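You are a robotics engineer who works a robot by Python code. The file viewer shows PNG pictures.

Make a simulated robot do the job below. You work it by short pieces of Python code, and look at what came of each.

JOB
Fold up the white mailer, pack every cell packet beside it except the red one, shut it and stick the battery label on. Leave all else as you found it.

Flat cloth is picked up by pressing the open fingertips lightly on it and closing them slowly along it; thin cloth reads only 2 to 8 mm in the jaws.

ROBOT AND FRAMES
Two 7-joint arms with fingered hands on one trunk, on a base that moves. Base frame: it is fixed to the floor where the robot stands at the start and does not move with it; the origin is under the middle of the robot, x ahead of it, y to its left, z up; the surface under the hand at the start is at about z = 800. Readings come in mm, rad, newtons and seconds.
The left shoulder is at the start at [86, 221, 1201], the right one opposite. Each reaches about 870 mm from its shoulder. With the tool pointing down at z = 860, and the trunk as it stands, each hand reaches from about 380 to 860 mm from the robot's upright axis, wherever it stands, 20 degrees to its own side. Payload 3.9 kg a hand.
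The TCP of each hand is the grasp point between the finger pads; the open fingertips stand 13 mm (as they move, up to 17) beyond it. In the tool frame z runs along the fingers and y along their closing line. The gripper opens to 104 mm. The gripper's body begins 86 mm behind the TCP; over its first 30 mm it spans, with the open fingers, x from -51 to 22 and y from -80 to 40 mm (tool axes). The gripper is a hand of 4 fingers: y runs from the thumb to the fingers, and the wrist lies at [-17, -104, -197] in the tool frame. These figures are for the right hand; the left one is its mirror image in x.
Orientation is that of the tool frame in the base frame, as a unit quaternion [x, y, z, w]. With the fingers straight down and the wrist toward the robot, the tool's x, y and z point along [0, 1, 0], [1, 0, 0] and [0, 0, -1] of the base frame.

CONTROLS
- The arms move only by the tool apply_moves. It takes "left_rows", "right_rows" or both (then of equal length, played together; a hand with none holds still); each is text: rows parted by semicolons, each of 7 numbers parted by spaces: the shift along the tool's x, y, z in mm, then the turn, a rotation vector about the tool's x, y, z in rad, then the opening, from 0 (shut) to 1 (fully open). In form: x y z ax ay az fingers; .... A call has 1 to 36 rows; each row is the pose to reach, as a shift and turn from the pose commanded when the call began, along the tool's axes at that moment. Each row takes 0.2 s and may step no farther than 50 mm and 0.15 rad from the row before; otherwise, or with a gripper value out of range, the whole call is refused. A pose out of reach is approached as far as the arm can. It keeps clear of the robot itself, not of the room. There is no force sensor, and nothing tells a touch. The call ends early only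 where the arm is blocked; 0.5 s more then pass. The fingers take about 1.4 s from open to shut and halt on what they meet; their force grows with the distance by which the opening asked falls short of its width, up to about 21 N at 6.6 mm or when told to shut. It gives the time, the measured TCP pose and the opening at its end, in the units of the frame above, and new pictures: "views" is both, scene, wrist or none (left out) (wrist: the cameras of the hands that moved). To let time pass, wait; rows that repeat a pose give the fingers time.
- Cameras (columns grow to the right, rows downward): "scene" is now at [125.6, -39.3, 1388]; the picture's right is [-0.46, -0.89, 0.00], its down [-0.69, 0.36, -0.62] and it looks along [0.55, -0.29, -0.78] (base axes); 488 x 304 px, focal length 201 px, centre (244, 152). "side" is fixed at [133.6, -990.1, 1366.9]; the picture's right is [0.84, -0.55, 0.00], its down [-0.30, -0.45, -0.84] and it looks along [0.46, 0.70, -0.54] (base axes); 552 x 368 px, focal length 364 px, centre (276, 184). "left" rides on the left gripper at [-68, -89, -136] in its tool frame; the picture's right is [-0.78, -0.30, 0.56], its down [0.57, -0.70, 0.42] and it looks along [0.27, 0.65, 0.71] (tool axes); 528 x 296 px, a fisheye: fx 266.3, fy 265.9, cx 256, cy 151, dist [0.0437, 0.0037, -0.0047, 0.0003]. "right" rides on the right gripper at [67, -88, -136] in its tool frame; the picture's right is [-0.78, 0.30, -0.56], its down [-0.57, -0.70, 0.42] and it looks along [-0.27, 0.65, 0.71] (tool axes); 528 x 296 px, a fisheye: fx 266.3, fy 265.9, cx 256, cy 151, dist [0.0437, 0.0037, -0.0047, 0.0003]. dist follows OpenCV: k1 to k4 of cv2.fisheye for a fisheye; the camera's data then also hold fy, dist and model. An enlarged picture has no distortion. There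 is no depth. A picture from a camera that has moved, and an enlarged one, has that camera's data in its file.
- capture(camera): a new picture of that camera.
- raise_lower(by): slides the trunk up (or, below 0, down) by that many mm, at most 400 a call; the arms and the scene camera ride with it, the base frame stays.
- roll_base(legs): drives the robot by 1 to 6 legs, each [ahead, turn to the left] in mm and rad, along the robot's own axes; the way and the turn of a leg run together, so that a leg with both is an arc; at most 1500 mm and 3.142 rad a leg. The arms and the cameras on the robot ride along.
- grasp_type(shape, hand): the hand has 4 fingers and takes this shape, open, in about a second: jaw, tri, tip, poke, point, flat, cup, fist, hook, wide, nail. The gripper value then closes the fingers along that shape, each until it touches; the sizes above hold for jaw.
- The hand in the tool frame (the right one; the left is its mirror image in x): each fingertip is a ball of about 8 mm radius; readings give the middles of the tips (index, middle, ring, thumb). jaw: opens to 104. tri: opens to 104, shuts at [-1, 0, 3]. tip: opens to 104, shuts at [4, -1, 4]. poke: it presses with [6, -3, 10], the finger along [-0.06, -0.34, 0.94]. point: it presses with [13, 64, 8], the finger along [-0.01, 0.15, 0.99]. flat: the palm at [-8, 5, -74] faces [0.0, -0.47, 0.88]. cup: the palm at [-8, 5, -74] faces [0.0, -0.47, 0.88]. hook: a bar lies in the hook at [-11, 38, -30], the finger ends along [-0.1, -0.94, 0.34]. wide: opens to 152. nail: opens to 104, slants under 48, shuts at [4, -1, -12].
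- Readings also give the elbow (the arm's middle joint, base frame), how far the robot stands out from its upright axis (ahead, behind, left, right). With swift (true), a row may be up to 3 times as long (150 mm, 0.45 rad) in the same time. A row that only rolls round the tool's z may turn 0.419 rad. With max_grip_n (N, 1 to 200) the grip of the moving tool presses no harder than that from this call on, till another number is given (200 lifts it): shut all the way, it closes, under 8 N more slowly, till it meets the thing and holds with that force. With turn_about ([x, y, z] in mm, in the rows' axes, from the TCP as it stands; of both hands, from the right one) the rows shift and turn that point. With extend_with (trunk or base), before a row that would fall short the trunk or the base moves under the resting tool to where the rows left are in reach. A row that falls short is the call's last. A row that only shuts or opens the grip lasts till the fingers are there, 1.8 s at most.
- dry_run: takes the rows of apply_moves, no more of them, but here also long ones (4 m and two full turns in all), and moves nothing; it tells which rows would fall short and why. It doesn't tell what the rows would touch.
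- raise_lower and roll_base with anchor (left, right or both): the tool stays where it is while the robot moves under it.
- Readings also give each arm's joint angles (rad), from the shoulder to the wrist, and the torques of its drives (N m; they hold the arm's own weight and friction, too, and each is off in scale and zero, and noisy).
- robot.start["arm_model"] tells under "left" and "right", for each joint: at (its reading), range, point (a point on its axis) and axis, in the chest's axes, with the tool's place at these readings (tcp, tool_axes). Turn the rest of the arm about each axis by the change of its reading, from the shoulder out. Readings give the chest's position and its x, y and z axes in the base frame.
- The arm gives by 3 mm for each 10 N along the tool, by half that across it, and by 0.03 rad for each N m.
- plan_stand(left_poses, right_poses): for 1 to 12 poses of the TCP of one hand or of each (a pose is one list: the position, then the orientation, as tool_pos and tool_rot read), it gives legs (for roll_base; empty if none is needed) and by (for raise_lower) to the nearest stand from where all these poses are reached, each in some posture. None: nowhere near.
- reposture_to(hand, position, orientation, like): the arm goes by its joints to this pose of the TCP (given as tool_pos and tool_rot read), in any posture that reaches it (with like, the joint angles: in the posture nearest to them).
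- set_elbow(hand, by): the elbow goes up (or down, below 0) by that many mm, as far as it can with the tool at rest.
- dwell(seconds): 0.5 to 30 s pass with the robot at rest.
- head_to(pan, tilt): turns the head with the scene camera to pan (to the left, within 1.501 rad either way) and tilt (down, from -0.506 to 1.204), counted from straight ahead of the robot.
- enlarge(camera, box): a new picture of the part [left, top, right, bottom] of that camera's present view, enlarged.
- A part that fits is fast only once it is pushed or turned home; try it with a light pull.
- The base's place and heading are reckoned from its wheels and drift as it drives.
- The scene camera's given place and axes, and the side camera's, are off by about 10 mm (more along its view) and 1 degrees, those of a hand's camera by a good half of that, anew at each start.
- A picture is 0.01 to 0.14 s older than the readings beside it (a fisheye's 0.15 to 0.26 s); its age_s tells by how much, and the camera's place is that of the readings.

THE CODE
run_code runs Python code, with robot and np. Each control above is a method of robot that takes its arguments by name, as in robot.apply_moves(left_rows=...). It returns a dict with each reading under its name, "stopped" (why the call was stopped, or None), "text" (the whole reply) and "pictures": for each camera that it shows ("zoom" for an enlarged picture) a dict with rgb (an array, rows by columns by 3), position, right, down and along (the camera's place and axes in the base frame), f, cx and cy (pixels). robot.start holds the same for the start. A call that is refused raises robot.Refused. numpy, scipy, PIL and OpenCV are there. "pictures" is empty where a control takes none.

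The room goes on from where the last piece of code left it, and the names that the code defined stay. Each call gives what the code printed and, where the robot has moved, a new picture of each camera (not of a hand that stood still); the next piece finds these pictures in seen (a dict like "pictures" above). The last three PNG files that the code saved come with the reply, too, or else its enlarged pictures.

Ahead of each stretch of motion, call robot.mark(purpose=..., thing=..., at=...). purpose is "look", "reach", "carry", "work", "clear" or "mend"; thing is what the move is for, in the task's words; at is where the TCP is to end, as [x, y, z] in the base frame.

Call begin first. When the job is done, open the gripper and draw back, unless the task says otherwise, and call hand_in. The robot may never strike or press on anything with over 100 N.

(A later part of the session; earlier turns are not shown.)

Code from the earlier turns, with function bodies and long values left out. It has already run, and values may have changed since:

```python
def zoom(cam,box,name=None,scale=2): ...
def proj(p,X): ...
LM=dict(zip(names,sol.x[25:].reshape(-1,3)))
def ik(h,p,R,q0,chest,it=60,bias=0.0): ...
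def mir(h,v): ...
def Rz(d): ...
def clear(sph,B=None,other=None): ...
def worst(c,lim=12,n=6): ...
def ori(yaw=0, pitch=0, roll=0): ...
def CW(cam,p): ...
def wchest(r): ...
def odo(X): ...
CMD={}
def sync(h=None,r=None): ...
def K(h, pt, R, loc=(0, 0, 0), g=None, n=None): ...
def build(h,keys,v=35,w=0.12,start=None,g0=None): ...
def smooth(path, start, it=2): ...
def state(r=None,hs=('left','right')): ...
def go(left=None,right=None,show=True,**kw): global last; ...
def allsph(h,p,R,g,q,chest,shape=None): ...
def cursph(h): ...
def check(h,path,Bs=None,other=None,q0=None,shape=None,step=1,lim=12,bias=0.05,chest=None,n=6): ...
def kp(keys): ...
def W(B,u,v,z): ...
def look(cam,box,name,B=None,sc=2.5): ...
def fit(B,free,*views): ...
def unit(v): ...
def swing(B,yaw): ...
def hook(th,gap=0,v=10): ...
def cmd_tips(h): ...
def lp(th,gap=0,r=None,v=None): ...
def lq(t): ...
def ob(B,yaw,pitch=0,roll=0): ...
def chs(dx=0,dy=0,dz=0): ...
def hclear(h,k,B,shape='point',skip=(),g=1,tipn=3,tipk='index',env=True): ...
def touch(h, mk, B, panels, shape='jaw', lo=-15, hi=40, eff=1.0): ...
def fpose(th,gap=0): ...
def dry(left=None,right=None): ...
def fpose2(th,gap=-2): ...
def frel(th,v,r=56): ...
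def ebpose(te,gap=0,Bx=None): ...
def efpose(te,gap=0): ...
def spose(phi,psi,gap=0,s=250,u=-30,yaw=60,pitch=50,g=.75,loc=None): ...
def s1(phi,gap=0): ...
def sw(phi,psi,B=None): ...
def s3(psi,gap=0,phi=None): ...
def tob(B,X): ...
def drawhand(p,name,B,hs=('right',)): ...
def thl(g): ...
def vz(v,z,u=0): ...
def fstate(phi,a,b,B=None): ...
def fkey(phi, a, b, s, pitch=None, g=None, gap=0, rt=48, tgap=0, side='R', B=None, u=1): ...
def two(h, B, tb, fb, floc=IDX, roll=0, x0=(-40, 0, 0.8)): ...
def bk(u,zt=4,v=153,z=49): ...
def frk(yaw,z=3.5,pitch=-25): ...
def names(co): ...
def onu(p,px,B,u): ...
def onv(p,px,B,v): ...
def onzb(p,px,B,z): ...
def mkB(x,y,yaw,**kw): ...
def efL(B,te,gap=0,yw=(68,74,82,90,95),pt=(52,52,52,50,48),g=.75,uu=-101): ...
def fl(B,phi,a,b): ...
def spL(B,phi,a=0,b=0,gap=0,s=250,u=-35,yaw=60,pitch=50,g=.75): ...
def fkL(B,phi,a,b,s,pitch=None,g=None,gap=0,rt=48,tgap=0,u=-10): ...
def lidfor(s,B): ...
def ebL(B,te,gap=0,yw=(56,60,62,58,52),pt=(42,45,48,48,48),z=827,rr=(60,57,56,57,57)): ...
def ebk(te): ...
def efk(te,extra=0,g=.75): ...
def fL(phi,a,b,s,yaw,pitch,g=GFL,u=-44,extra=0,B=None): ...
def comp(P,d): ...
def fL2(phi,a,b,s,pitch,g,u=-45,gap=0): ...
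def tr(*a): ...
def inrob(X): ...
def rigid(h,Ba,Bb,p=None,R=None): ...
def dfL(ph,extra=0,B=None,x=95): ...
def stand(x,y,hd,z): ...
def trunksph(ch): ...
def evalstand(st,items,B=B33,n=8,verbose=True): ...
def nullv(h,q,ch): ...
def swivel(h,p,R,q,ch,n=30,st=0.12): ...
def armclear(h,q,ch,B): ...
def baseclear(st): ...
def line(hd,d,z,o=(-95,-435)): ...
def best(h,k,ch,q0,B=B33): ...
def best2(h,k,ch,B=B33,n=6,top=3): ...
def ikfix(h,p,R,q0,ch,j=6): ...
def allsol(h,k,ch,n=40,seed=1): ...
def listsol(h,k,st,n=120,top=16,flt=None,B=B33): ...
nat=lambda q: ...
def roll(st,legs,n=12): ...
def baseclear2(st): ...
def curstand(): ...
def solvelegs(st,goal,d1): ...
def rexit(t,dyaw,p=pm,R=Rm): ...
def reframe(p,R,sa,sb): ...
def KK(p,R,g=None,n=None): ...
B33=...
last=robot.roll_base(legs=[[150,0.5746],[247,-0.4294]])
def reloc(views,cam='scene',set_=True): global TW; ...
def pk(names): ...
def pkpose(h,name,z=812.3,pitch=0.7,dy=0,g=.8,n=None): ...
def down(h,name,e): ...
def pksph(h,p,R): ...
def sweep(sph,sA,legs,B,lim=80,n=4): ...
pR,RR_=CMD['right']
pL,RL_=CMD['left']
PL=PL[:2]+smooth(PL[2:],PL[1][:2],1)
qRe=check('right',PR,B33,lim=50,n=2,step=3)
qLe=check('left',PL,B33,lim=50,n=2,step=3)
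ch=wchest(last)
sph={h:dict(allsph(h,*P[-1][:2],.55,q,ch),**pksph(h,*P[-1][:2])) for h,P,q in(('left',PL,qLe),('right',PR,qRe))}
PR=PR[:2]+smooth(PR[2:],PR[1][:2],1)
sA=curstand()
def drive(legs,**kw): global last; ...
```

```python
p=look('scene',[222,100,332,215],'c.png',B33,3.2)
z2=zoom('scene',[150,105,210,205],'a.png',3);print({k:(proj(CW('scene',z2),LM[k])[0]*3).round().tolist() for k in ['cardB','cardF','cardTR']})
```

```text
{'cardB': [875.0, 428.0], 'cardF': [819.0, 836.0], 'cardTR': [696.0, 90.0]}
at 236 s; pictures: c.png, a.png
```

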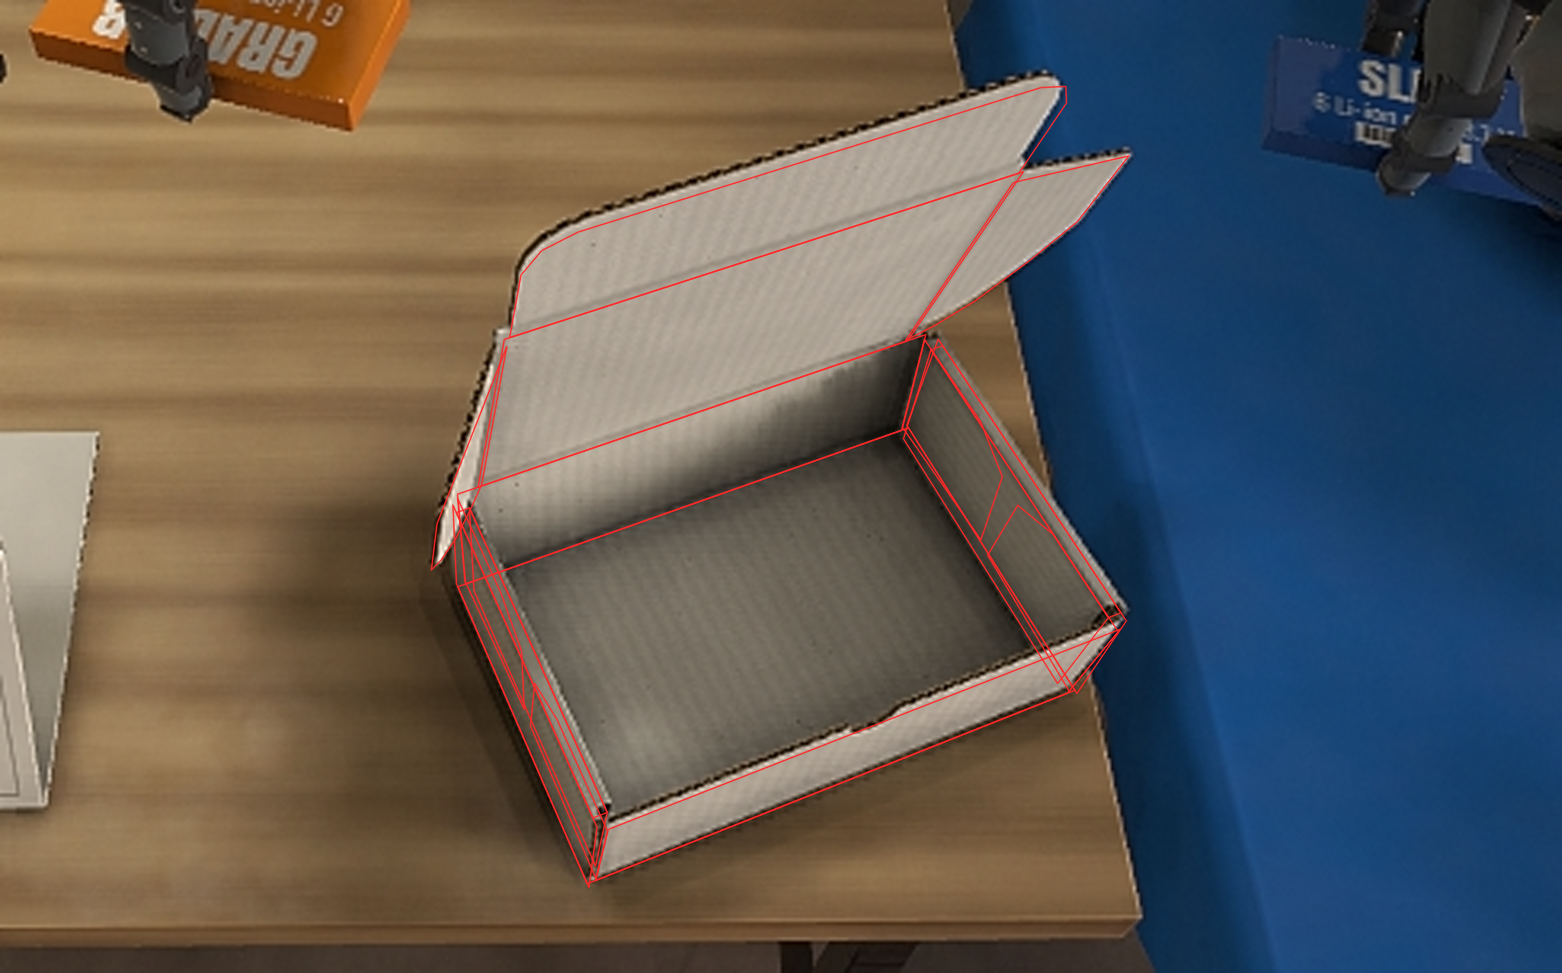

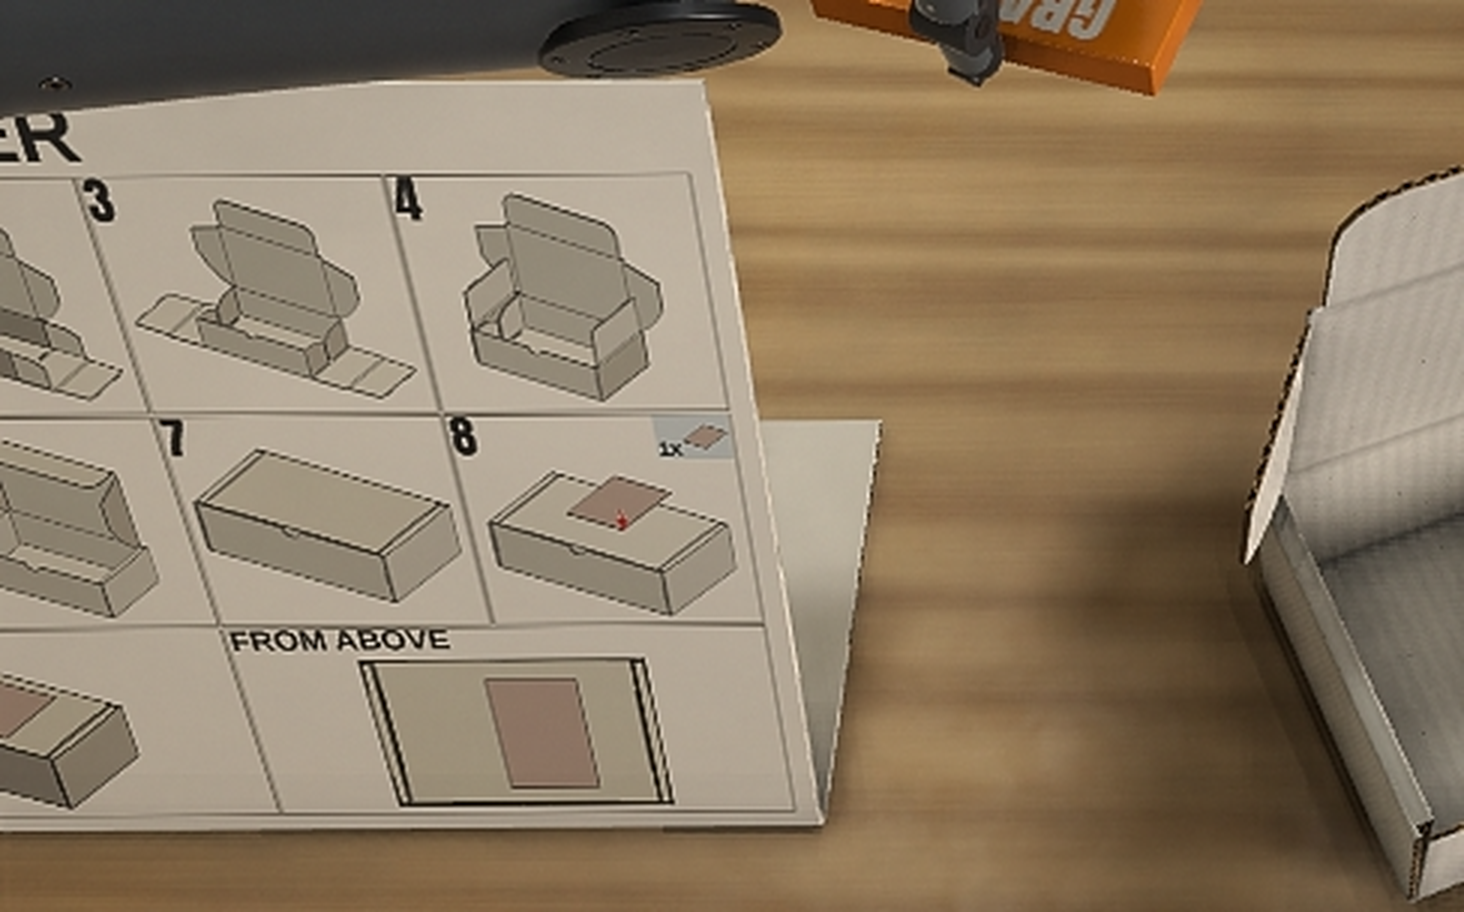

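```python
reloc([(z2,3,{'cardB':(882,421),'cardF':(823,826),'cardTR':(705,81)})])
p=look('scene',[222,100,332,215],'c.png',None,3.2)
B34=fit(B33,['x','y','yaw','lid'],(p,{'frontL':(606,820),'frontR':(1120,617),'baseFL':(590,880),'baseFR':(1078,686),'backR':(932,334),'lidL':(499,331),'lidR':(1027,162),'dustR':(1130,152)}))
def chk(h,P,B,step=1,lim=25,n=4,q0=None,other=None,pk=True,g=.55,chest=None):
    q=np.array(last[h+'_joint angles'] if q0 is None else q0);ch=chest or wchest(last)
    for i,(p,R,g_) in enumerate(P):
        q,e=ik(h,p,R,q,ch,it=25,bias=.05)
        if i%step==0 or i==len(P)-1:
            s_=allsph(h,p,R,g if g_==0 else g_,q,ch)
            if pk and g_==0: s_.update(pksph(h,p,R))
            Bi=B[i] if isinstance(B,list) else B
            print(i,tob(Bi,p).round(),q.round(1),'ERR %.0f'%e if e>2 else '',worst(clear(s_,Bi,other[i] if isinstance(other,list) else other),lim,n))
    return q
SU,SV=2,-30
def bk(h,u,v,z,yaw=0,pitch=.7,g=0,n=None,B=None): B=B or B34;return K(h,W(B,u,v,z),ob(B,yaw,pitch),(-2,0,0),g=g,n=n)
PR=build('right',[bk('right',-28,-215,160,-18),bk('right',-28,-85,125,-4),bk('right',-8,SV,96,0),bk('right',SU,SV,45,0)],v=30,w=.1)
PR=smooth(PR,CMD['right'],2)
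qRe=chk('right',PR+kp([bk('right',SU,SV,16.5),bk('right',SU,SV,16.5,g=.68)]),B34)
PL=build('left',[KK([390,-280,1085],ori(-18,1),0),bk('left',-75,170,190,-25)],v=16,w=.1);PL=smooth(PL,CMD['left'],2)
qLe=chk('left',PL,B34,lim=60,step=2,other=allsph('right',*bk('right',SU,SV,16.5).values().__iter__().__next__()[None].__iter__(),ob(B34,0),.55,qRe,wchest(last)))
print(len(PR),len(PL))
```

```text
shift [-2.57 -1.9   0.45] res mm [[-0.0, -0.0], [-0.0, 0.2], [0.0, -0.2]]
[ -73.8 -361.7    8.2 1304.5]
{'x': 405.7, 'y': -488.7, 'yaw': 20.9, 'lid': 16.1} rms px 2.3 []
0 [  26. -271.  181.] [ 0.1  1.5 -0.5  2.   0.7 -0.8  1.2]  
1 [   8. -252.  174.] [-0.   1.6 -0.5  2.   0.6 -0.7  1.2]  
2 [  -9. -232.  167.] [-0.1  1.6 -0.5  2.1  0.6 -0.6  1.2]  
3 [ -21. -211.  160.] [-0.2  1.7 -0.5  2.1  0.5 -0.6  1.3]  
4 [ -26. -187.  153.] [-0.2  1.7 -0.5  2.2  0.5 -0.6  1.3]  
5 [ -28. -161.  146.] [-0.2  1.6 -0.5  2.2  0.4 -0.6  1.2]  
6 [ -28. -135.  139.] [-0.1  1.6 -0.6  2.2  0.4 -0.6  1.2]  
7 [ -27. -109.  132.] [-0.1  1.5 -0.6  2.2  0.3 -0.7  1.2]  
8 [-25. -86. 124.] [-0.1  1.4 -0.7  2.3  0.3 -0.7  1.1]  
9 [-21. -65. 115.] [-0.   1.4 -0.7  2.2  0.3 -0.8  1.1]  
10 [-15. -47. 105.] [ 0.   1.3 -0.8  2.2  0.2 -0.8  1.1]  pk/brR:21 pk/inR:21 ring/lid:21 pk/outR:24
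11 [ -9. -35.  90.] [ 0.1  1.2 -0.8  2.2  0.2 -0.8  1.1]  ring/lid:17 pk/brR:19 pk/inR:19 index/lid:21
12 [ -3. -29.  70.] [ 0.1  1.2 -0.9  2.1  0.2 -0.8  1. ]  ring/lid:16 mid/lid:20 index/lid:20 pk/inR:23
13 [  2. -28.  45.] [ 0.1  1.1 -0.9  2.   0.1 -0.7  1. ]  ring/lid:15 mid/lid:19 index/lid:19 ring/back:21
14 [  2. -28.  16.] [ 0.1  1.  -0.9  1.9  0.1 -0.7  1. ]  pk/base:0 index/base:2 mid/base:2 thumb/base:2
15 [  2. -28.  16.] [ 0.1  1.  -0.9  1.9  0.1 -0.7  1. ]  mid/base:2 index/base:2 thumb/base:2 mid/table:5
0 [129. 171. 307.] [ 1.4  1.  -1.4  2.2  0.9 -1.1  1.2]  pk/card:58
2 [101. 183. 298.] [ 1.3  1.  -1.4  2.3  0.8 -1.1  1.2]  pk/tuck:49
4 [ 74. 194. 289.] [ 1.2  1.1 -1.4  2.4  0.8 -1.1  1.3]  pk/tuck:39
6 [ 48. 197. 276.] [ 1.2  1.1 -1.4  2.4  0.7 -1.2  1.3]  pk/tuck:35
8 [ 23. 192. 259.] [ 1.1  1.  -1.4  2.4  0.6 -1.3  1.4]  pk/tuck:40 index/tuck:46 pk/dustL:54 pk/lid:55
10 [ -2. 186. 242.] [ 1.1  0.9 -1.5  2.4  0.5 -1.4  1.5]  index/tuck:41 index/dustL:45 pk/dustL:46 index/lid:55
12 [-27. 180. 225.] [ 1.   0.8 -1.5  2.4  0.4 -1.5  1.6]  index/dustL:33 mid/dustL:38 pk/dustL:38 index/tuck:46
14 [-51. 174. 207.] [ 1.   0.7 -1.5  2.4  0.3 -1.6  1.7]  mid/dustL:31 index/dustL:33 ring/dustL:41 pk/dustL:42
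16 [-76. 168. 190.] [ 0.9  0.6 -1.6  2.4  0.2 -1.7  1.7]  mid/dustL:40 ring/dustL:42 index/dustL:47 pk/o_palm:54
14 17
at 236 s; pictures: c.png
```

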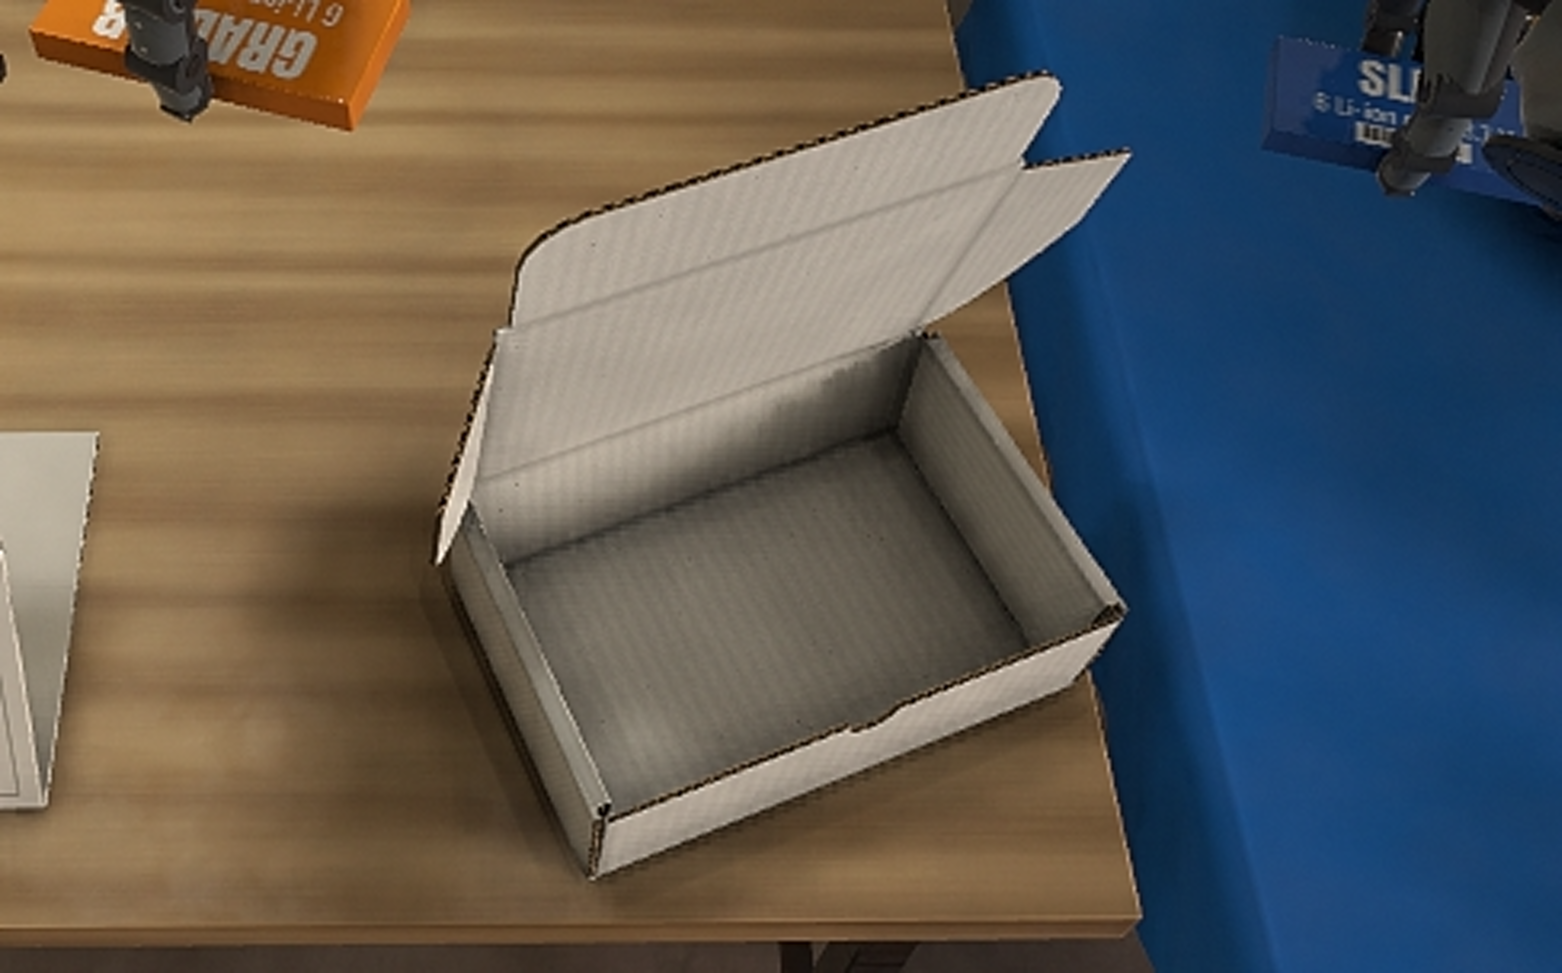

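```python
SU=0
PR=build('right',[bk('right',-28,-215,160,-18),bk('right',-28,-85,125,-4),bk('right',-10,SV,96,0),bk('right',SU,SV,45,0)],v=30,w=.1)
PR=smooth(PR,CMD['right'],2)+kp([bk('right',SU,SV,27)])
dry(right=PR)
robot.mark(purpose='carry',thing='blue cell packet',at=odo(bk('right',SU,SV,16.5)['p']))
go(right=PR)
```

```text
dry: every row is in reach
right tcp [ 415.6 -515.7  827.1] err [-0.1 -0.8  0.1] rot err [-0.2  0.2 -0.3] w 49.6 q [ 0.04  1.05 -0.87  2.    0.1  -0.74  1.01] el [90.6, -798.3, 1137.8] 
   tips [[440.9, -494.3, 823.3], [450.1, -514.5, 822.6], [457.1, -534.5, 827.9], [382.6, -527.4, 823.4]] loc [[11.1, 31.2, 4.0], [-11.0, 32.6, 4.8], [-32.3, 32.2, -0.5], [0.7, -35.1, 3.4]] tau [6.6, 6.33, 6.13, 6.45, -1.08, 0.57, 0.05]
chest z 1300.5 clock 240.1 stopped None
at 240 s; pictures: scene, right, side
```

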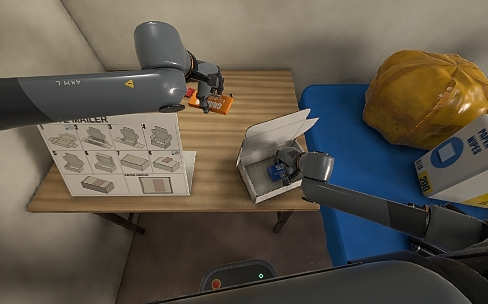

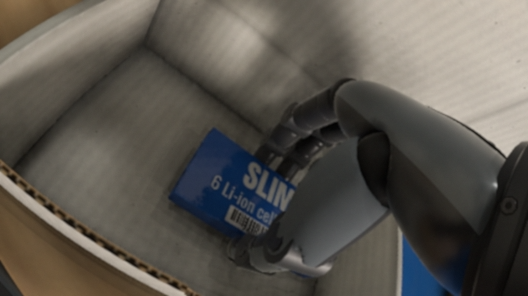

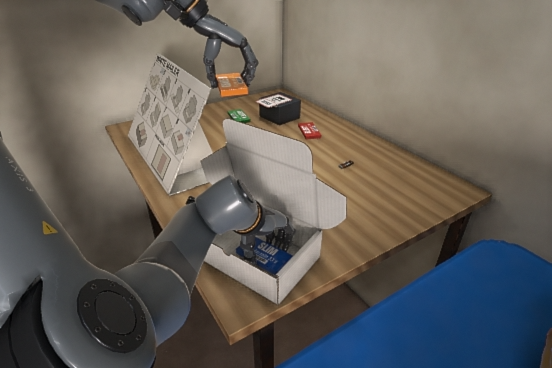

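```python
P=kp([bk('right',SU,SV,19.5),bk('right',SU,SV,16.2),bk('right',SU,SV,16.2,g=.68)])
go(right=P)
PR=build('right',[bk('right',SU,SV,40,g=.68,n=1),bk('right',-12,SV-4,100,g=.68),bk('right',-30,-100,135,-6,g=.7),bk('right',-20,-290,215,-25,g=.8)],v=38,w=.1)
PR=PR[:1]+smooth(PR[1:],PR[0][:2],1)
PL=build('left',[KK([455,-262,1045],ori(-20,1),0),KK([385,-262,1005],ori(-22,1),0),bk('left',-62,150,140,-30),bk('left',-35,50,118,-14),bk('left',-10,SV+3,100,-3),bk('left',SU,SV,58,0),bk('left',SU,SV,39,0)],v=28,w=.1)
PL=smooth(PL,CMD['left'],2)
print(len(PR),len(PL));ch=wchest(last)
def track(h,P,q0=None,ch=None,g=.55):
    q=np.array(last[h+'_joint angles'] if q0 is None else q0);ch=ch or wchest(last);o=[]
    for p_,R_,g_ in P:
        q,e=ik(h,p_,R_,q,ch,it=25,bias=.05);o.append(allsph(h,p_,R_,g if g_==0 else g_,q,ch))
    return o
chk('right',PR,B34,step=2);tr=track('right',PR);tr+=[tr[-1]]*30
qLe=chk('left',PL+kp([bk('left',SU,SV,27.5)]),B34,lim=45,other=tr)
```

```text
right tcp [ 416.  -515.1  816.7] err [ 0.3 -0.2  0.5] rot err [-0.2  0.2 -0.3] w 71.2 q [ 0.06  1.03 -0.89  1.95  0.08 -0.71  1.02] el [93.5, -794.1, 1137.3] 
   tips [[452.4, -489.9, 812.7], [460.3, -509.7, 812.8], [467.3, -531.1, 817.1], [374.0, -531.1, 813.7]] loc [[10.7, 42.9, 4.3], [-10.6, 43.3, 4.3], [-33.1, 42.3, 0.0], [-0.2, -45.0, 2.6]] tau [5.94, 6.59, 6.09, 6.57, -0.98, 0.46, 0.08]
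chest z 1304.2 clock 241.8 stopped None
12 22
0 [  0. -28.  40.] [ 0.1  1.1 -0.9  2.   0.1 -0.7  1. ]  ring/lid:15 thumb/front:18 ring/back:19 mid/lid:20
2 [-12. -37.  95.] [ 0.   1.2 -0.8  2.2  0.2 -0.8  1. ]  ring/lid:17 index/lid:21 mid/lid:21 thumb/front:21
4 [-24. -76. 123.] [-0.   1.4 -0.7  2.3  0.3 -0.7  1.1]  
6 [ -28. -130.  148.] [-0.1  1.6 -0.6  2.3  0.4 -0.6  1.2]  
8 [ -24. -193.  175.] [-0.2  1.8 -0.5  2.2  0.5 -0.5  1.3]  
10 [ -21. -256.  202.] [-0.2  1.9 -0.4  2.1  0.7 -0.4  1.3]  
11 [ -19. -288.  215.] [-0.2  1.9 -0.5  2.   0.8 -0.4  1.3]  
0 [137. 175. 289.] [ 1.3  1.  -1.4  2.1  0.9 -1.   1.1]  pk/card:42
1 [131. 184. 268.] [ 1.3  1.  -1.4  2.1  0.8 -1.   1.1]  pk/card:33
2 [121. 194. 248.] [ 1.2  1.  -1.4  2.2  0.7 -1.   1.2]  pk/card:29
3 [104. 202. 232.] [ 1.1  1.1 -1.4  2.2  0.6 -1.   1.2]  pk/card:30
4 [ 83. 210. 218.] [ 1.1  1.1 -1.4  2.3  0.6 -1.   1.2]  pk/card:35 pk/dustL:42
5 [ 62. 212. 206.] [ 1.   1.1 -1.4  2.3  0.5 -1.   1.2]  pk/dustL:28
6 [ 41. 206. 194.] [ 1.   1.  -1.5  2.3  0.4 -1.1  1.3]  pk/dustL:9
7 [ 20. 196. 183.] [ 0.9  0.9 -1.5  2.3  0.3 -1.2  1.4]  pk/dustL:-3 index/dustL:24 index/lid:42 index/tuck:44
8 [ -1. 184. 173.] [ 0.9  0.9 -1.5  2.3  0.3 -1.3  1.4]  index/dustL:1 pk/dustL:3 mid/dustL:22 index/lid:38
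9 [-21. 172. 162.] [ 0.8  0.8 -1.5  2.3  0.2 -1.4  1.5]  index/dustL:-3 mid/dustL:1 pk/dustL:14 ring/dustL:24
10 [-41. 159. 151.] [ 0.8  0.7 -1.5  2.3  0.1 -1.4  1.5]  mid/dustL:-2 ring/dustL:5 index/dustL:18 pk/dustL:26
11 [-53. 143. 142.] [ 0.8  0.6 -1.5  2.2  0.1 -1.5  1.5]  ring/dustL:-6 mid/dustL:14 pk/dustL:30 index/dustL:35
12 [-54. 122. 135.] [ 0.8  0.5 -1.5  2.1  0.1 -1.6  1.6]  ring/dustL:6 pk/dustL:26 mid/dustL:29 palm/dustL:34
13 [-49.  98. 129.] [ 0.8  0.4 -1.5  2.   0.1 -1.6  1.6]  ring/dustL:18 pk/dustL:24 palm/dustL:32 ring/lid:41
14 [-42.  73. 123.] [ 0.8  0.3 -1.5  1.9  0.1 -1.6  1.6]  ring/dustL:31 pk/dustL:34 ring/lid:36 pk/brL:36
15 [-35.  48. 118.] [ 0.8  0.2 -1.5  1.7  0.1 -1.6  1.7]  ring/lid:31 pk/brL:31 pk/inL:31 pk/front:33
16 [-27.  22. 112.] [ 0.8  0.  -1.5  1.6  0.1 -1.6  1.7]  ring/lid:26 thumb/front:31 pk/front:32 mid/lid:34
17 [-19.  -2. 105.] [ 0.8 -0.1 -1.4  1.4  0.1 -1.6  1.7]  ring/lid:20 mid/lid:27 thumb/front:29 index/lid:30
18 [-11. -20.  94.] [ 0.9 -0.1 -1.4  1.3  0.2 -1.6  1.8]  ring/lid:17 mid/lid:22 index/lid:24 thumb/front:27
19 [ -6. -29.  78.] [ 0.9 -0.2 -1.5  1.1  0.2 -1.5  1.8]  ring/lid:15 mid/lid:20 index/lid:21 thumb/front:26
20 [ -2. -31.  59.] [ 0.9 -0.2 -1.5  1.   0.2 -1.5  1.9]  ring/lid:16 mid/lid:20 index/lid:21 thumb/front:22
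21 [  0. -32.  39.] [ 0.9 -0.3 -1.5  1.   0.2 -1.4  1.9]  ring/lid:18 ring/back:21 thumb/front:22 mid/lid:22
22 [  0. -32.  28.] [ 0.9 -0.3 -1.5  0.9  0.2 -1.4  1.9]  pk/base:11 index/base:13 mid/base:13 thumb/base:13
at 242 s; pictures: scene, right, side
```

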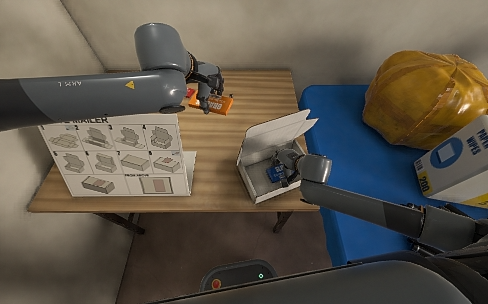

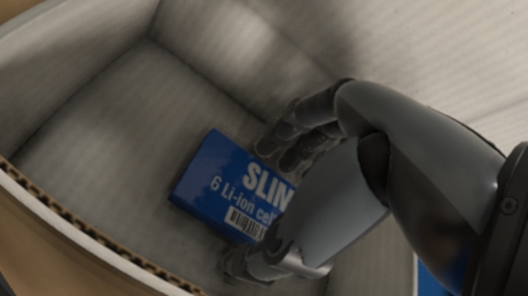

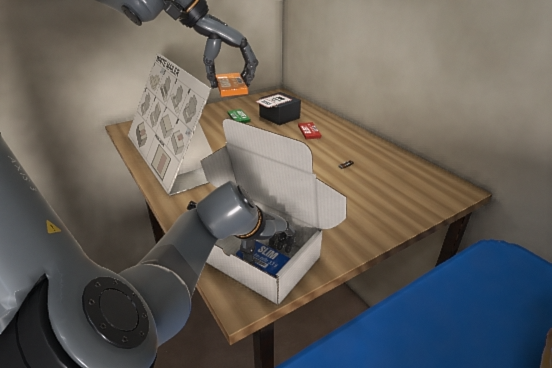

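```python
YL=-7;SVL=-24
PL=build('left',[KK([440,-272,1075],ori(-16,1),0),KK([370,-262,1030],ori(-12,1),0),bk('left',-75,215,175,-32),bk('left',-82,135,140,-30),bk('left',-42,45,118,-16),bk('left',-12,SVL+5,100,-9),bk('left',SU,SVL,60,YL),bk('left',SU,SVL,39,YL)],v=32,w=.1)
PL=smooth(PL,CMD['left'],1)
qLe=chk('left',PL+kp([bk('left',SU,SVL,27.5,YL)]),B34,lim=45,other=tr);dry(left=PL+kp([bk('left',SU,SVL,27.5,YL)]),right=PR)
```

```text
0 [126. 178. 293.] [ 1.3  1.  -1.4  2.2  0.8 -1.1  1.2]  
1 [108. 190. 276.] [ 1.3  1.  -1.4  2.2  0.8 -1.1  1.3]  pk/card:45
2 [ 89. 202. 260.] [ 1.2  1.1 -1.4  2.3  0.7 -1.1  1.3]  pk/card:44
3 [ 68. 213. 245.] [ 1.1  1.1 -1.4  2.4  0.6 -1.2  1.4]  
4 [ 46. 221. 231.] [ 1.1  1.1 -1.5  2.4  0.5 -1.2  1.4]  pk/dustL:43
5 [ 23. 222. 219.] [ 1.   1.1 -1.5  2.4  0.4 -1.3  1.5]  pk/dustL:32
6 [ -2. 220. 208.] [ 1.   1.  -1.5  2.5  0.3 -1.3  1.5]  pk/dustL:28 index/dustL:43
7 [-27. 218. 197.] [ 0.9  1.  -1.5  2.5  0.2 -1.4  1.5]  index/dustL:37 pk/dustL:41
8 [-51. 216. 186.] [ 0.8  0.9 -1.5  2.5  0.1 -1.5  1.5]  index/dustL:42
9 [-70. 207. 175.] [ 0.7  0.8 -1.5  2.5  0.  -1.5  1.5]  
10 [-78. 187. 163.] [ 0.7  0.7 -1.5  2.4  0.  -1.6  1.5]  mid/dustL:43 ring/dustL:45
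11 [-81. 160. 152.] [ 0.7  0.6 -1.5  2.3  0.  -1.6  1.5]  ring/dustL:27 mid/dustL:37
12 [-80. 134. 142.] [ 0.7  0.5 -1.5  2.2  0.  -1.6  1.5]  ring/dustL:22 mid/dustL:42
13 [-73. 111. 134.] [ 0.7  0.4 -1.5  2.1  0.  -1.6  1.5]  ring/dustL:27 pk/dustL:42
14 [-63.  88. 129.] [ 0.7  0.3 -1.5  2.   0.  -1.6  1.5]  ring/dustL:35 pk/dustL:40 pk/outL:42 pk/brL:42
15 [-53.  66. 124.] [ 0.7  0.2 -1.5  1.8  0.  -1.6  1.5]  pk/brL:36 pk/inL:36 pk/outL:36 pk/front:37
16 [-43.  43. 118.] [ 0.7  0.1 -1.4  1.7  0.  -1.6  1.6]  pk/front:32 pk/brL:32 pk/inL:32 thumb/front:33
17 [-32.  22. 112.] [ 0.7  0.  -1.4  1.6  0.  -1.6  1.6]  pk/front:28 thumb/front:29 ring/lid:30 mid/lid:39
18 [-22.   0. 106.] [ 0.8 -0.  -1.4  1.5  0.1 -1.6  1.6]  ring/lid:22 thumb/front:28 pk/front:29 mid/lid:30
19 [-13. -16.  96.] [ 0.8 -0.1 -1.4  1.3  0.1 -1.5  1.7]  ring/lid:16 mid/lid:23 thumb/front:27 index/lid:27
20 [ -6. -23.  80.] [ 0.8 -0.1 -1.4  1.2  0.1 -1.5  1.7]  ring/lid:12 mid/lid:20 index/lid:23 thumb/front:26
21 [ -2. -25.  60.] [ 0.8 -0.2 -1.5  1.1  0.1 -1.4  1.7]  ring/lid:12 mid/lid:19 index/lid:22 thumb/front:23
22 [ -0. -26.  39.] [ 0.8 -0.2 -1.5  1.1  0.1 -1.4  1.8]  ring/lid:15 ring/back:18 mid/lid:22 thumb/front:22
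23 [ -0. -26.  28.] [ 0.8 -0.2 -1.5  1.   0.1 -1.4  1.8]  pk/base:11 index/base:13 mid/base:13 thumb/base:13
dry: every row is in reach
at 242 s; pictures: scene, side
```

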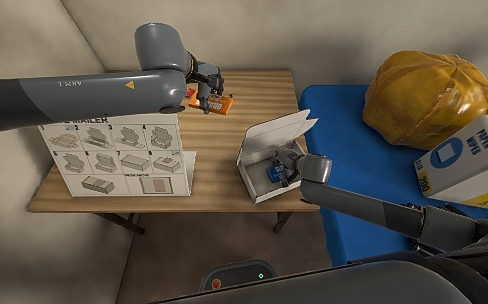

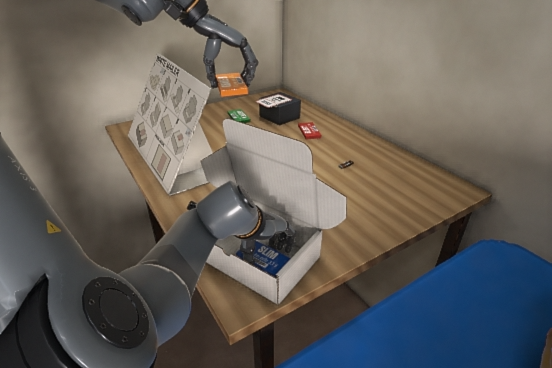

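```python
PL=build('left',[KK([442,-272,1068],ori(-16,1),0),KK([372,-258,1010],ori(-12,1),0),bk('left',-75,218,155,-32),bk('left',-84,135,132,-30),bk('left',-44,45,118,-16),bk('left',-14,SVL+5,100,-9),bk('left',SU-1,SVL,60,YL),bk('left',SU,SVL,39,YL)],v=32,w=.1)
PL=smooth(PL,CMD['left'],1)
PR=build('right',[bk('right',SU,SV,40,g=.68,n=1),bk('right',-12,SV-4,100,g=.68),bk('right',-32,-100,140,-6,g=.7),bk('right',-25,-225,235,-25,g=.8),KK([520,-680,1120],ori(-20,1),.8),KK([563,-620,1138],ori(-24,1),.8)],v=36,w=.1)
PR=PR[:1]+smooth(PR[1:],PR[0][:2],1)
chk('right',PR,B34,step=2,lim=45);tr=track('right',PR);tr+=[tr[-1]]*30
chk('left',PL,B34,lim=35,other=tr,step=2)
if dry(left=PL,right=PR):
    robot.mark(purpose='carry',thing='orange cell packet',at=odo(bk('left',SU,SVL,27.5,YL)['p']))
    PLAN_OK=True
```

```text
0 [  0. -28.  40.] [ 0.1  1.1 -0.9  2.   0.1 -0.7  1. ]  ring/lid:15 thumb/front:18 ring/back:19 mid/lid:20
2 [-12. -37.  96.] [ 0.   1.2 -0.8  2.2  0.2 -0.8  1. ]  ring/lid:17 index/lid:21 mid/lid:21 thumb/front:21
4 [-25. -76. 127.] [-0.   1.4 -0.7  2.3  0.3 -0.7  1.1]  ring/dustR:26 ring/lid:27 index/lid:27 mid/lid:28
6 [ -30. -123.  159.] [-0.1  1.6 -0.5  2.3  0.4 -0.7  1.2]  index/dustR:26 index/lid:28 index/tuck:30 mid/dustR:31
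8 [ -27. -173.  197.] [-0.3  1.9 -0.4  2.3  0.5 -0.6  1.5]  index/dustR:33
10 [ -19. -217.  237.] [-0.2  2.1 -0.4  2.2  0.6 -0.5  1.6]  
12 [  18. -221.  292.] [-0.4  2.1 -0.   2.2  1.  -0.7  1.5]  
14 [  59. -206.  326.] [-0.6  2.3  0.3  2.1  1.2 -0.8  1.6]  
16 [ 100. -179.  338.] [-0.8  2.4  0.5  2.   1.3 -0.8  1.7]  
0 [127. 177. 290.] [ 1.3  1.  -1.4  2.2  0.8 -1.1  1.2]  
2 [ 91. 202. 249.] [ 1.2  1.1 -1.4  2.3  0.6 -1.1  1.3]  
4 [ 50. 224. 212.] [ 1.   1.1 -1.5  2.4  0.4 -1.2  1.4]  
6 [  0. 223. 188.] [ 0.9  1.  -1.5  2.4  0.3 -1.3  1.5]  pk/dustL:21
8 [-51. 219. 166.] [ 0.8  0.9 -1.6  2.5  0.1 -1.4  1.5]  
10 [-79. 189. 147.] [ 0.7  0.7 -1.6  2.4 -0.  -1.5  1.5]  
12 [-82. 135. 133.] [ 0.7  0.5 -1.5  2.2 -0.  -1.6  1.5]  ring/dustL:24
14 [-65.  88. 125.] [ 0.7  0.3 -1.5  2.   0.  -1.6  1.5]  
16 [-45.  43. 117.] [ 0.7  0.1 -1.4  1.7  0.  -1.6  1.6]  pk/front:31 pk/brL:32 pk/inL:32 thumb/front:33
18 [-24.   0. 106.] [ 0.8 -0.  -1.4  1.5  0.1 -1.6  1.6]  ring/lid:24 thumb/front:27 pk/front:28 mid/lid:32
20 [ -8. -23.  80.] [ 0.8 -0.1 -1.4  1.2  0.1 -1.5  1.7]  ring/lid:14 mid/lid:21 index/lid:24 thumb/front:25
22 [ -0. -26.  39.] [ 0.8 -0.2 -1.5  1.1  0.1 -1.4  1.8]  ring/lid:15 ring/back:18 mid/lid:22 thumb/front:22
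dry: every row is in reach
at 242 s; pictures: scene, side
```

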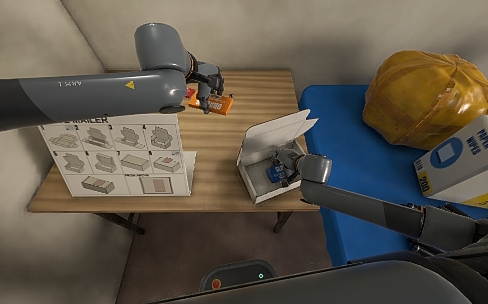

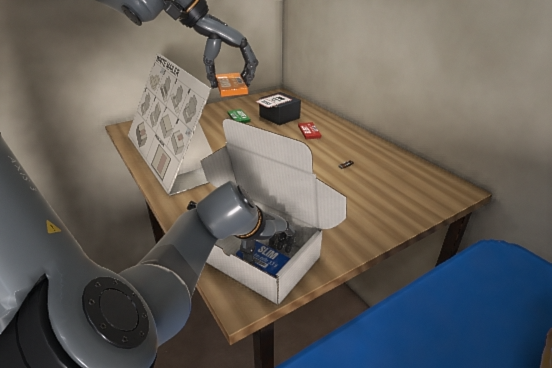

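```python
PR=build('right',[bk('right',SU,SV,40,g=.68,n=1),bk('right',-12,SV-4,100,g=.68),bk('right',-30,-90,125,-6,g=.7),bk('right',-26,-212,155,-20,g=.8),KK([560,-735,980],ori(-22,1),.8)],v=32,w=.1)
PR=PR[:1]+smooth(PR[1:],PR[0][:2],1)
chk('right',PR,B34,step=2,lim=45);tr=track('right',PR);tr+=[tr[-1]]*30
chk('left',PL,B34,lim=15,other=tr,step=4)
if dry(left=PL,right=PR):
    robot.mark(purpose='carry',thing='orange cell packet',at=odo(bk('left',SU,SVL,27.5,YL)['p']))
    go(left=PL,right=PR)
```

```text
0 [  0. -28.  40.] [ 0.1  1.1 -0.9  2.   0.1 -0.7  1. ]  ring/lid:15 thumb/front:18 ring/back:19 mid/lid:20
2 [-13. -39.  96.] [ 0.   1.2 -0.8  2.2  0.2 -0.8  1.1]  ring/lid:18 thumb/front:21 index/lid:21 mid/lid:22
4 [-27. -89. 124.] [-0.1  1.4 -0.7  2.3  0.3 -0.7  1.2]  index/lid:29 ring/dustR:31 mid/lid:31 mid/dustR:31
6 [ -28. -149.  140.] [-0.1  1.6 -0.6  2.2  0.4 -0.7  1.2]  index/dustR:28 mid/dustR:34 ring/dustR:42
8 [ -20. -207.  155.] [-0.1  1.6 -0.5  2.1  0.5 -0.6  1.3]  
10 [  15. -248.  168.] [ 0.   1.5 -0.6  2.   0.6 -0.8  1.3]  
12 [  56. -285.  180.] [ 0.3  1.4 -0.6  1.8  0.6 -1.   1.3]  
0 [127. 177. 290.] [ 1.3  1.  -1.4  2.2  0.8 -1.1  1.2]  
4 [ 50. 224. 212.] [ 1.   1.1 -1.5  2.4  0.4 -1.2  1.4]  
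8 [-51. 219. 166.] [ 0.8  0.9 -1.6  2.5  0.1 -1.4  1.5]  
12 [-82. 135. 133.] [ 0.7  0.5 -1.5  2.2 -0.  -1.6  1.5]  
16 [-45.  43. 117.] [ 0.7  0.1 -1.4  1.7  0.  -1.6  1.6]  
20 [ -8. -23.  80.] [ 0.8 -0.1 -1.4  1.2  0.1 -1.5  1.7]  ring/lid:14
22 [ -0. -26.  39.] [ 0.8 -0.2 -1.5  1.1  0.1 -1.4  1.8]  ring/lid:15
dry: every row is in reach
left tcp [ 415.5 -513.2  839.4] err [ 0.7 -0.1  0.4] rot err [ 0.1  0.1 -0.3] w 49.2 q [ 1.05 -0.14 -1.71  1.13  0.42 -1.35  1.95] el [223.0, -205.5, 1148.5] 
   tips [[447.9, -515.9, 835.4], [443.6, -495.0, 835.7], [439.8, -475.1, 839.5], [380.4, -521.6, 836.3]] loc [[-10.3, 30.8, 4.3], [11.0, 31.6, 4.1], [31.3, 32.6, 0.3], [0.0, -36.1, 2.7]] tau [12.41, -5.51, 6.38, 3.22, -1.33, -0.12, 0.23]
right tcp [ 560.9 -733.7  978.9] err [ 0.9  1.3 -1.1] rot err [ 0.2  0.1 -0.2] w 83.0 q [ 0.24  1.35 -0.57  1.83  0.63 -1.    1.26] el [127.5, -831.9, 1238.0] 
   tips [[610.6, -742.5, 975.4], [601.6, -763.0, 976.0], [593.4, -783.3, 980.2], [513.8, -713.8, 974.9]] loc [[10.6, 49.3, 4.2], [-11.8, 48.7, 3.5], [-33.7, 48.8, -0.7], [0.7, -51.2, 3.3]] tau [9.19, 11.72, 8.91, 2.46, -1.19, 0.34, 0.06]
chest z 1305.2 clock 246.9 stopped None
at 247 s; pictures: scene, right, left, side
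```

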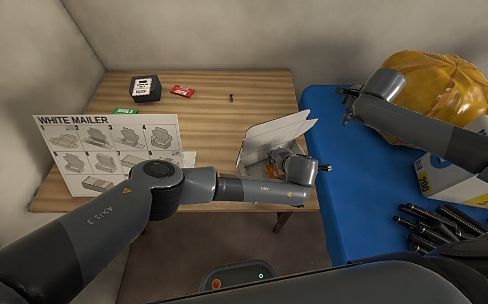

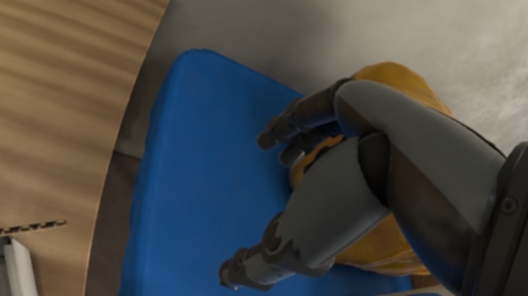

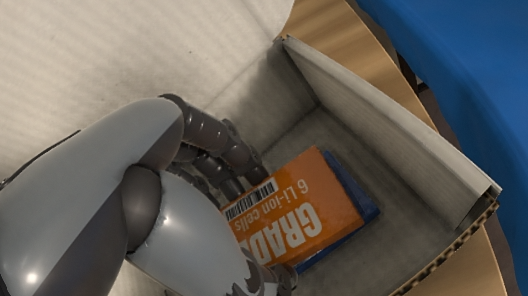

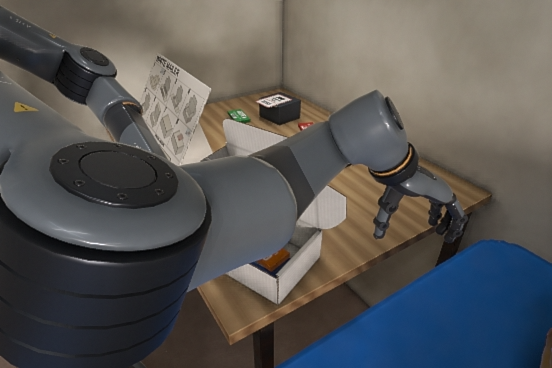

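```python
P=comp(kp([bk('left',SU,SVL,31,YL),bk('left',SU,SVL,27.3,YL),bk('left',SU,SVL,27.3,YL,g=.68)]),[-.7,0,-.4])
go(left=P)
sA=curstand()
def fromrobot(x,y,z,yaw,pitch=0,st=None):
    st=st or curstand();return np.array([st[0],st[1],0])+Rz(st[2])@[x,y,z],ori(yaw+st[2],pitch)
PL=build('left',[bk('left',SU,SVL,55,YL,g=.68,n=1),bk('left',-16,SVL+8,105,-12,g=.68),bk('left',-55,35,150,-35,g=.55),bk('left',-70,130,245,-68,g=.4),KK(*fromrobot(390,40,1125,-82),.3)],v=36,w=.12)
PL=PL[:1]+smooth(PL[1:],PL[0][:2],1)
qLe=chk('left',PL,B34,lim=45)
def arcto(st,x,y):
    d=np.array([x-st[0],y-st[1]]);a=np.arctan2(d[1],d[0])-np.radians(st[2]);a=(a+np.pi/2)%np.pi-np.pi/2
    sg=np.sign(d@[np.cos(np.radians(st[2])),np.sin(np.radians(st[2]))]);return [(sg*np.linalg.norm(d)*a/np.sin(a),2*a)]
LEGS=arcto(sA,200,-205);print(LEGS);ch=wchest(last)
sph={'left':allsph('left',*PL[-1][:2],.3,qLe,ch),'right':cursph('right')};sweep(sph,sA,LEGS,B34,n=6,lim=120)
S2=roll(sA,LEGS)[-1];listsol('right',pkpose('right','green'),S2,flt=nat,n=50,B=B34)
```

```text
left tcp [ 415.5 -512.7  827.6] err [1.5 0.4 0.7] rot err [ 0.1  0.1 -0.3] w 69.2 q [ 1.05 -0.16 -1.74  1.1   0.43 -1.32  1.96] el [222.2, -209.2, 1147.4] 
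   tips [[460.2, -513.5, 823.7], [455.0, -491.9, 823.9], [449.1, -470.7, 827.3], [372.9, -523.2, 824.6]] loc [[-11.3, 43.2, 4.4], [10.9, 43.2, 4.2], [32.9, 42.5, 0.8], [-0.2, -43.9, 2.5]] tau [12.04, -5.7, 5.95, 3.03, -1.14, -0.08, 0.19]
chest z 1302.1 clock 249.2 stopped None
0 [ -0. -26.  55.] [ 1.1 -0.1 -1.7  1.2  0.4 -1.4  1.9]  ring/lid:9 mid/lid:16 ring/back:17 index/lid:19
1 [ -8. -22.  80.] [ 1.1 -0.1 -1.6  1.3  0.4 -1.5  1.9]  ring/lid:11 thumb/front:18 mid/lid:19 index/lid:23
2 [-17. -16. 102.] [ 1.1 -0.  -1.6  1.5  0.4 -1.5  1.9]  ring/lid:14 mid/lid:23 thumb/front:23 index/lid:28
3 [-26.  -5. 116.] [ 1.1  0.1 -1.6  1.6  0.4 -1.5  1.8]  ring/lid:19 mid/lid:30 thumb/front:34 palm/lid:34
4 [-36.   8. 128.] [ 1.1  0.1 -1.6  1.7  0.4 -1.5  1.7]  ring/lid:26 ring/tuck:37 mid/lid:39 palm/tuck:40
5 [-46.  21. 139.] [ 1.1  0.2 -1.6  1.8  0.3 -1.5  1.7]  ring/lid:34 ring/tuck:39
6 [-54.  35. 152.] [ 1.1  0.3 -1.6  1.9  0.3 -1.4  1.6]  ring/lid:40 ring/tuck:42
7 [-59.  53. 169.] [ 1.1  0.4 -1.6  2.   0.4 -1.4  1.5]  ring/tuck:42 ring/lid:43
8 [-62.  72. 188.] [ 1.1  0.5 -1.6  2.2  0.4 -1.3  1.4]  ring/tuck:44
9 [-66.  91. 207.] [ 1.1  0.6 -1.5  2.3  0.4 -1.3  1.3]  
10 [-69. 110. 226.] [ 1.1  0.7 -1.5  2.4  0.5 -1.2  1.2]  
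11 [-68. 130. 244.] [ 1.1  0.8 -1.5  2.4  0.6 -1.1  1.1]  
12 [-60. 152. 261.] [ 1.   0.9 -1.3  2.5  0.7 -1.1  0.8]  
13 [-47. 174. 277.] [ 0.6  0.7 -0.8  2.5  0.8 -1.5  0.3]  
14 [-35. 197. 293.] [ 0.4  0.6 -0.6  2.5  0.9 -1.6  0.1]  
15 [-23. 219. 309.] [ 0.5  0.6 -0.5  2.5  1.1 -1.6  0. ]  
16 [-11. 242. 325.] [ 0.5  0.7 -0.4  2.5  1.3 -1.6 -0.1]  
[(np.float64(320.98237864126634), np.float64(0.7649889724533079))]
[ -19. -351.   16. 1302.] ['ring/card:112', 'fore/tuck:19 wrist/tuck:40']  [103. 321. 116.]
[  32. -334.   23. 1302.] ['ring/card:81 mid/card:92', 'fore/tuck:47 wrist/tuck:93']  [111. 255. 118.]
[  80. -310.   30. 1302.] ['ring/card:67 mid/card:75', 'fore/tuck:81']  [126. 192. 129.]
[ 124. -280.   37. 1302.] ['ring/card:61 mid/card:65', 'fore/tuck:110 upper/tuck:111']  [128. 132. 149.]
[ 165. -245.   45. 1302.] ['ring/card:60 mid/card:62', 'ring/wall:100 mid/wall:109']  [119.  76. 179.]
[ 200. -205.   52. 1302.] ['ring/card:63 mid/card:65', 'ring/wall:78 mid/wall:90']  [102.  26. 216.]
[ 200. -205.   52. 1302.] right base (97, 26) wd 591
   99 ('wrist', 'card') [ 1.2  0.5 -1.7  0.9 -2.1  1.2 -1.1] [ 630.  -82. 1224.]
   75 ('fore', 'card') [ 0.9  0.5 -1.5  1.2  0.6 -1.4  2.2] [ 630. -134. 1156.]
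   71 ('upper', 'card') [ 0.8  0.4 -1.2  1.1  0.3 -1.5  2.1] [ 604. -148. 1116.]
   -9 ('upper', 'card') [ 0.6  0.1 -0.6  1.  -0.3 -1.4  1.7] [ 527. -143. 1069.]
   -51 ('fore', 'card') [ 0.5 -0.2 -0.   0.9 -0.8 -1.3  1.5] [ 460. -112. 1069.]
at 249 s; pictures: scene, left, side
```

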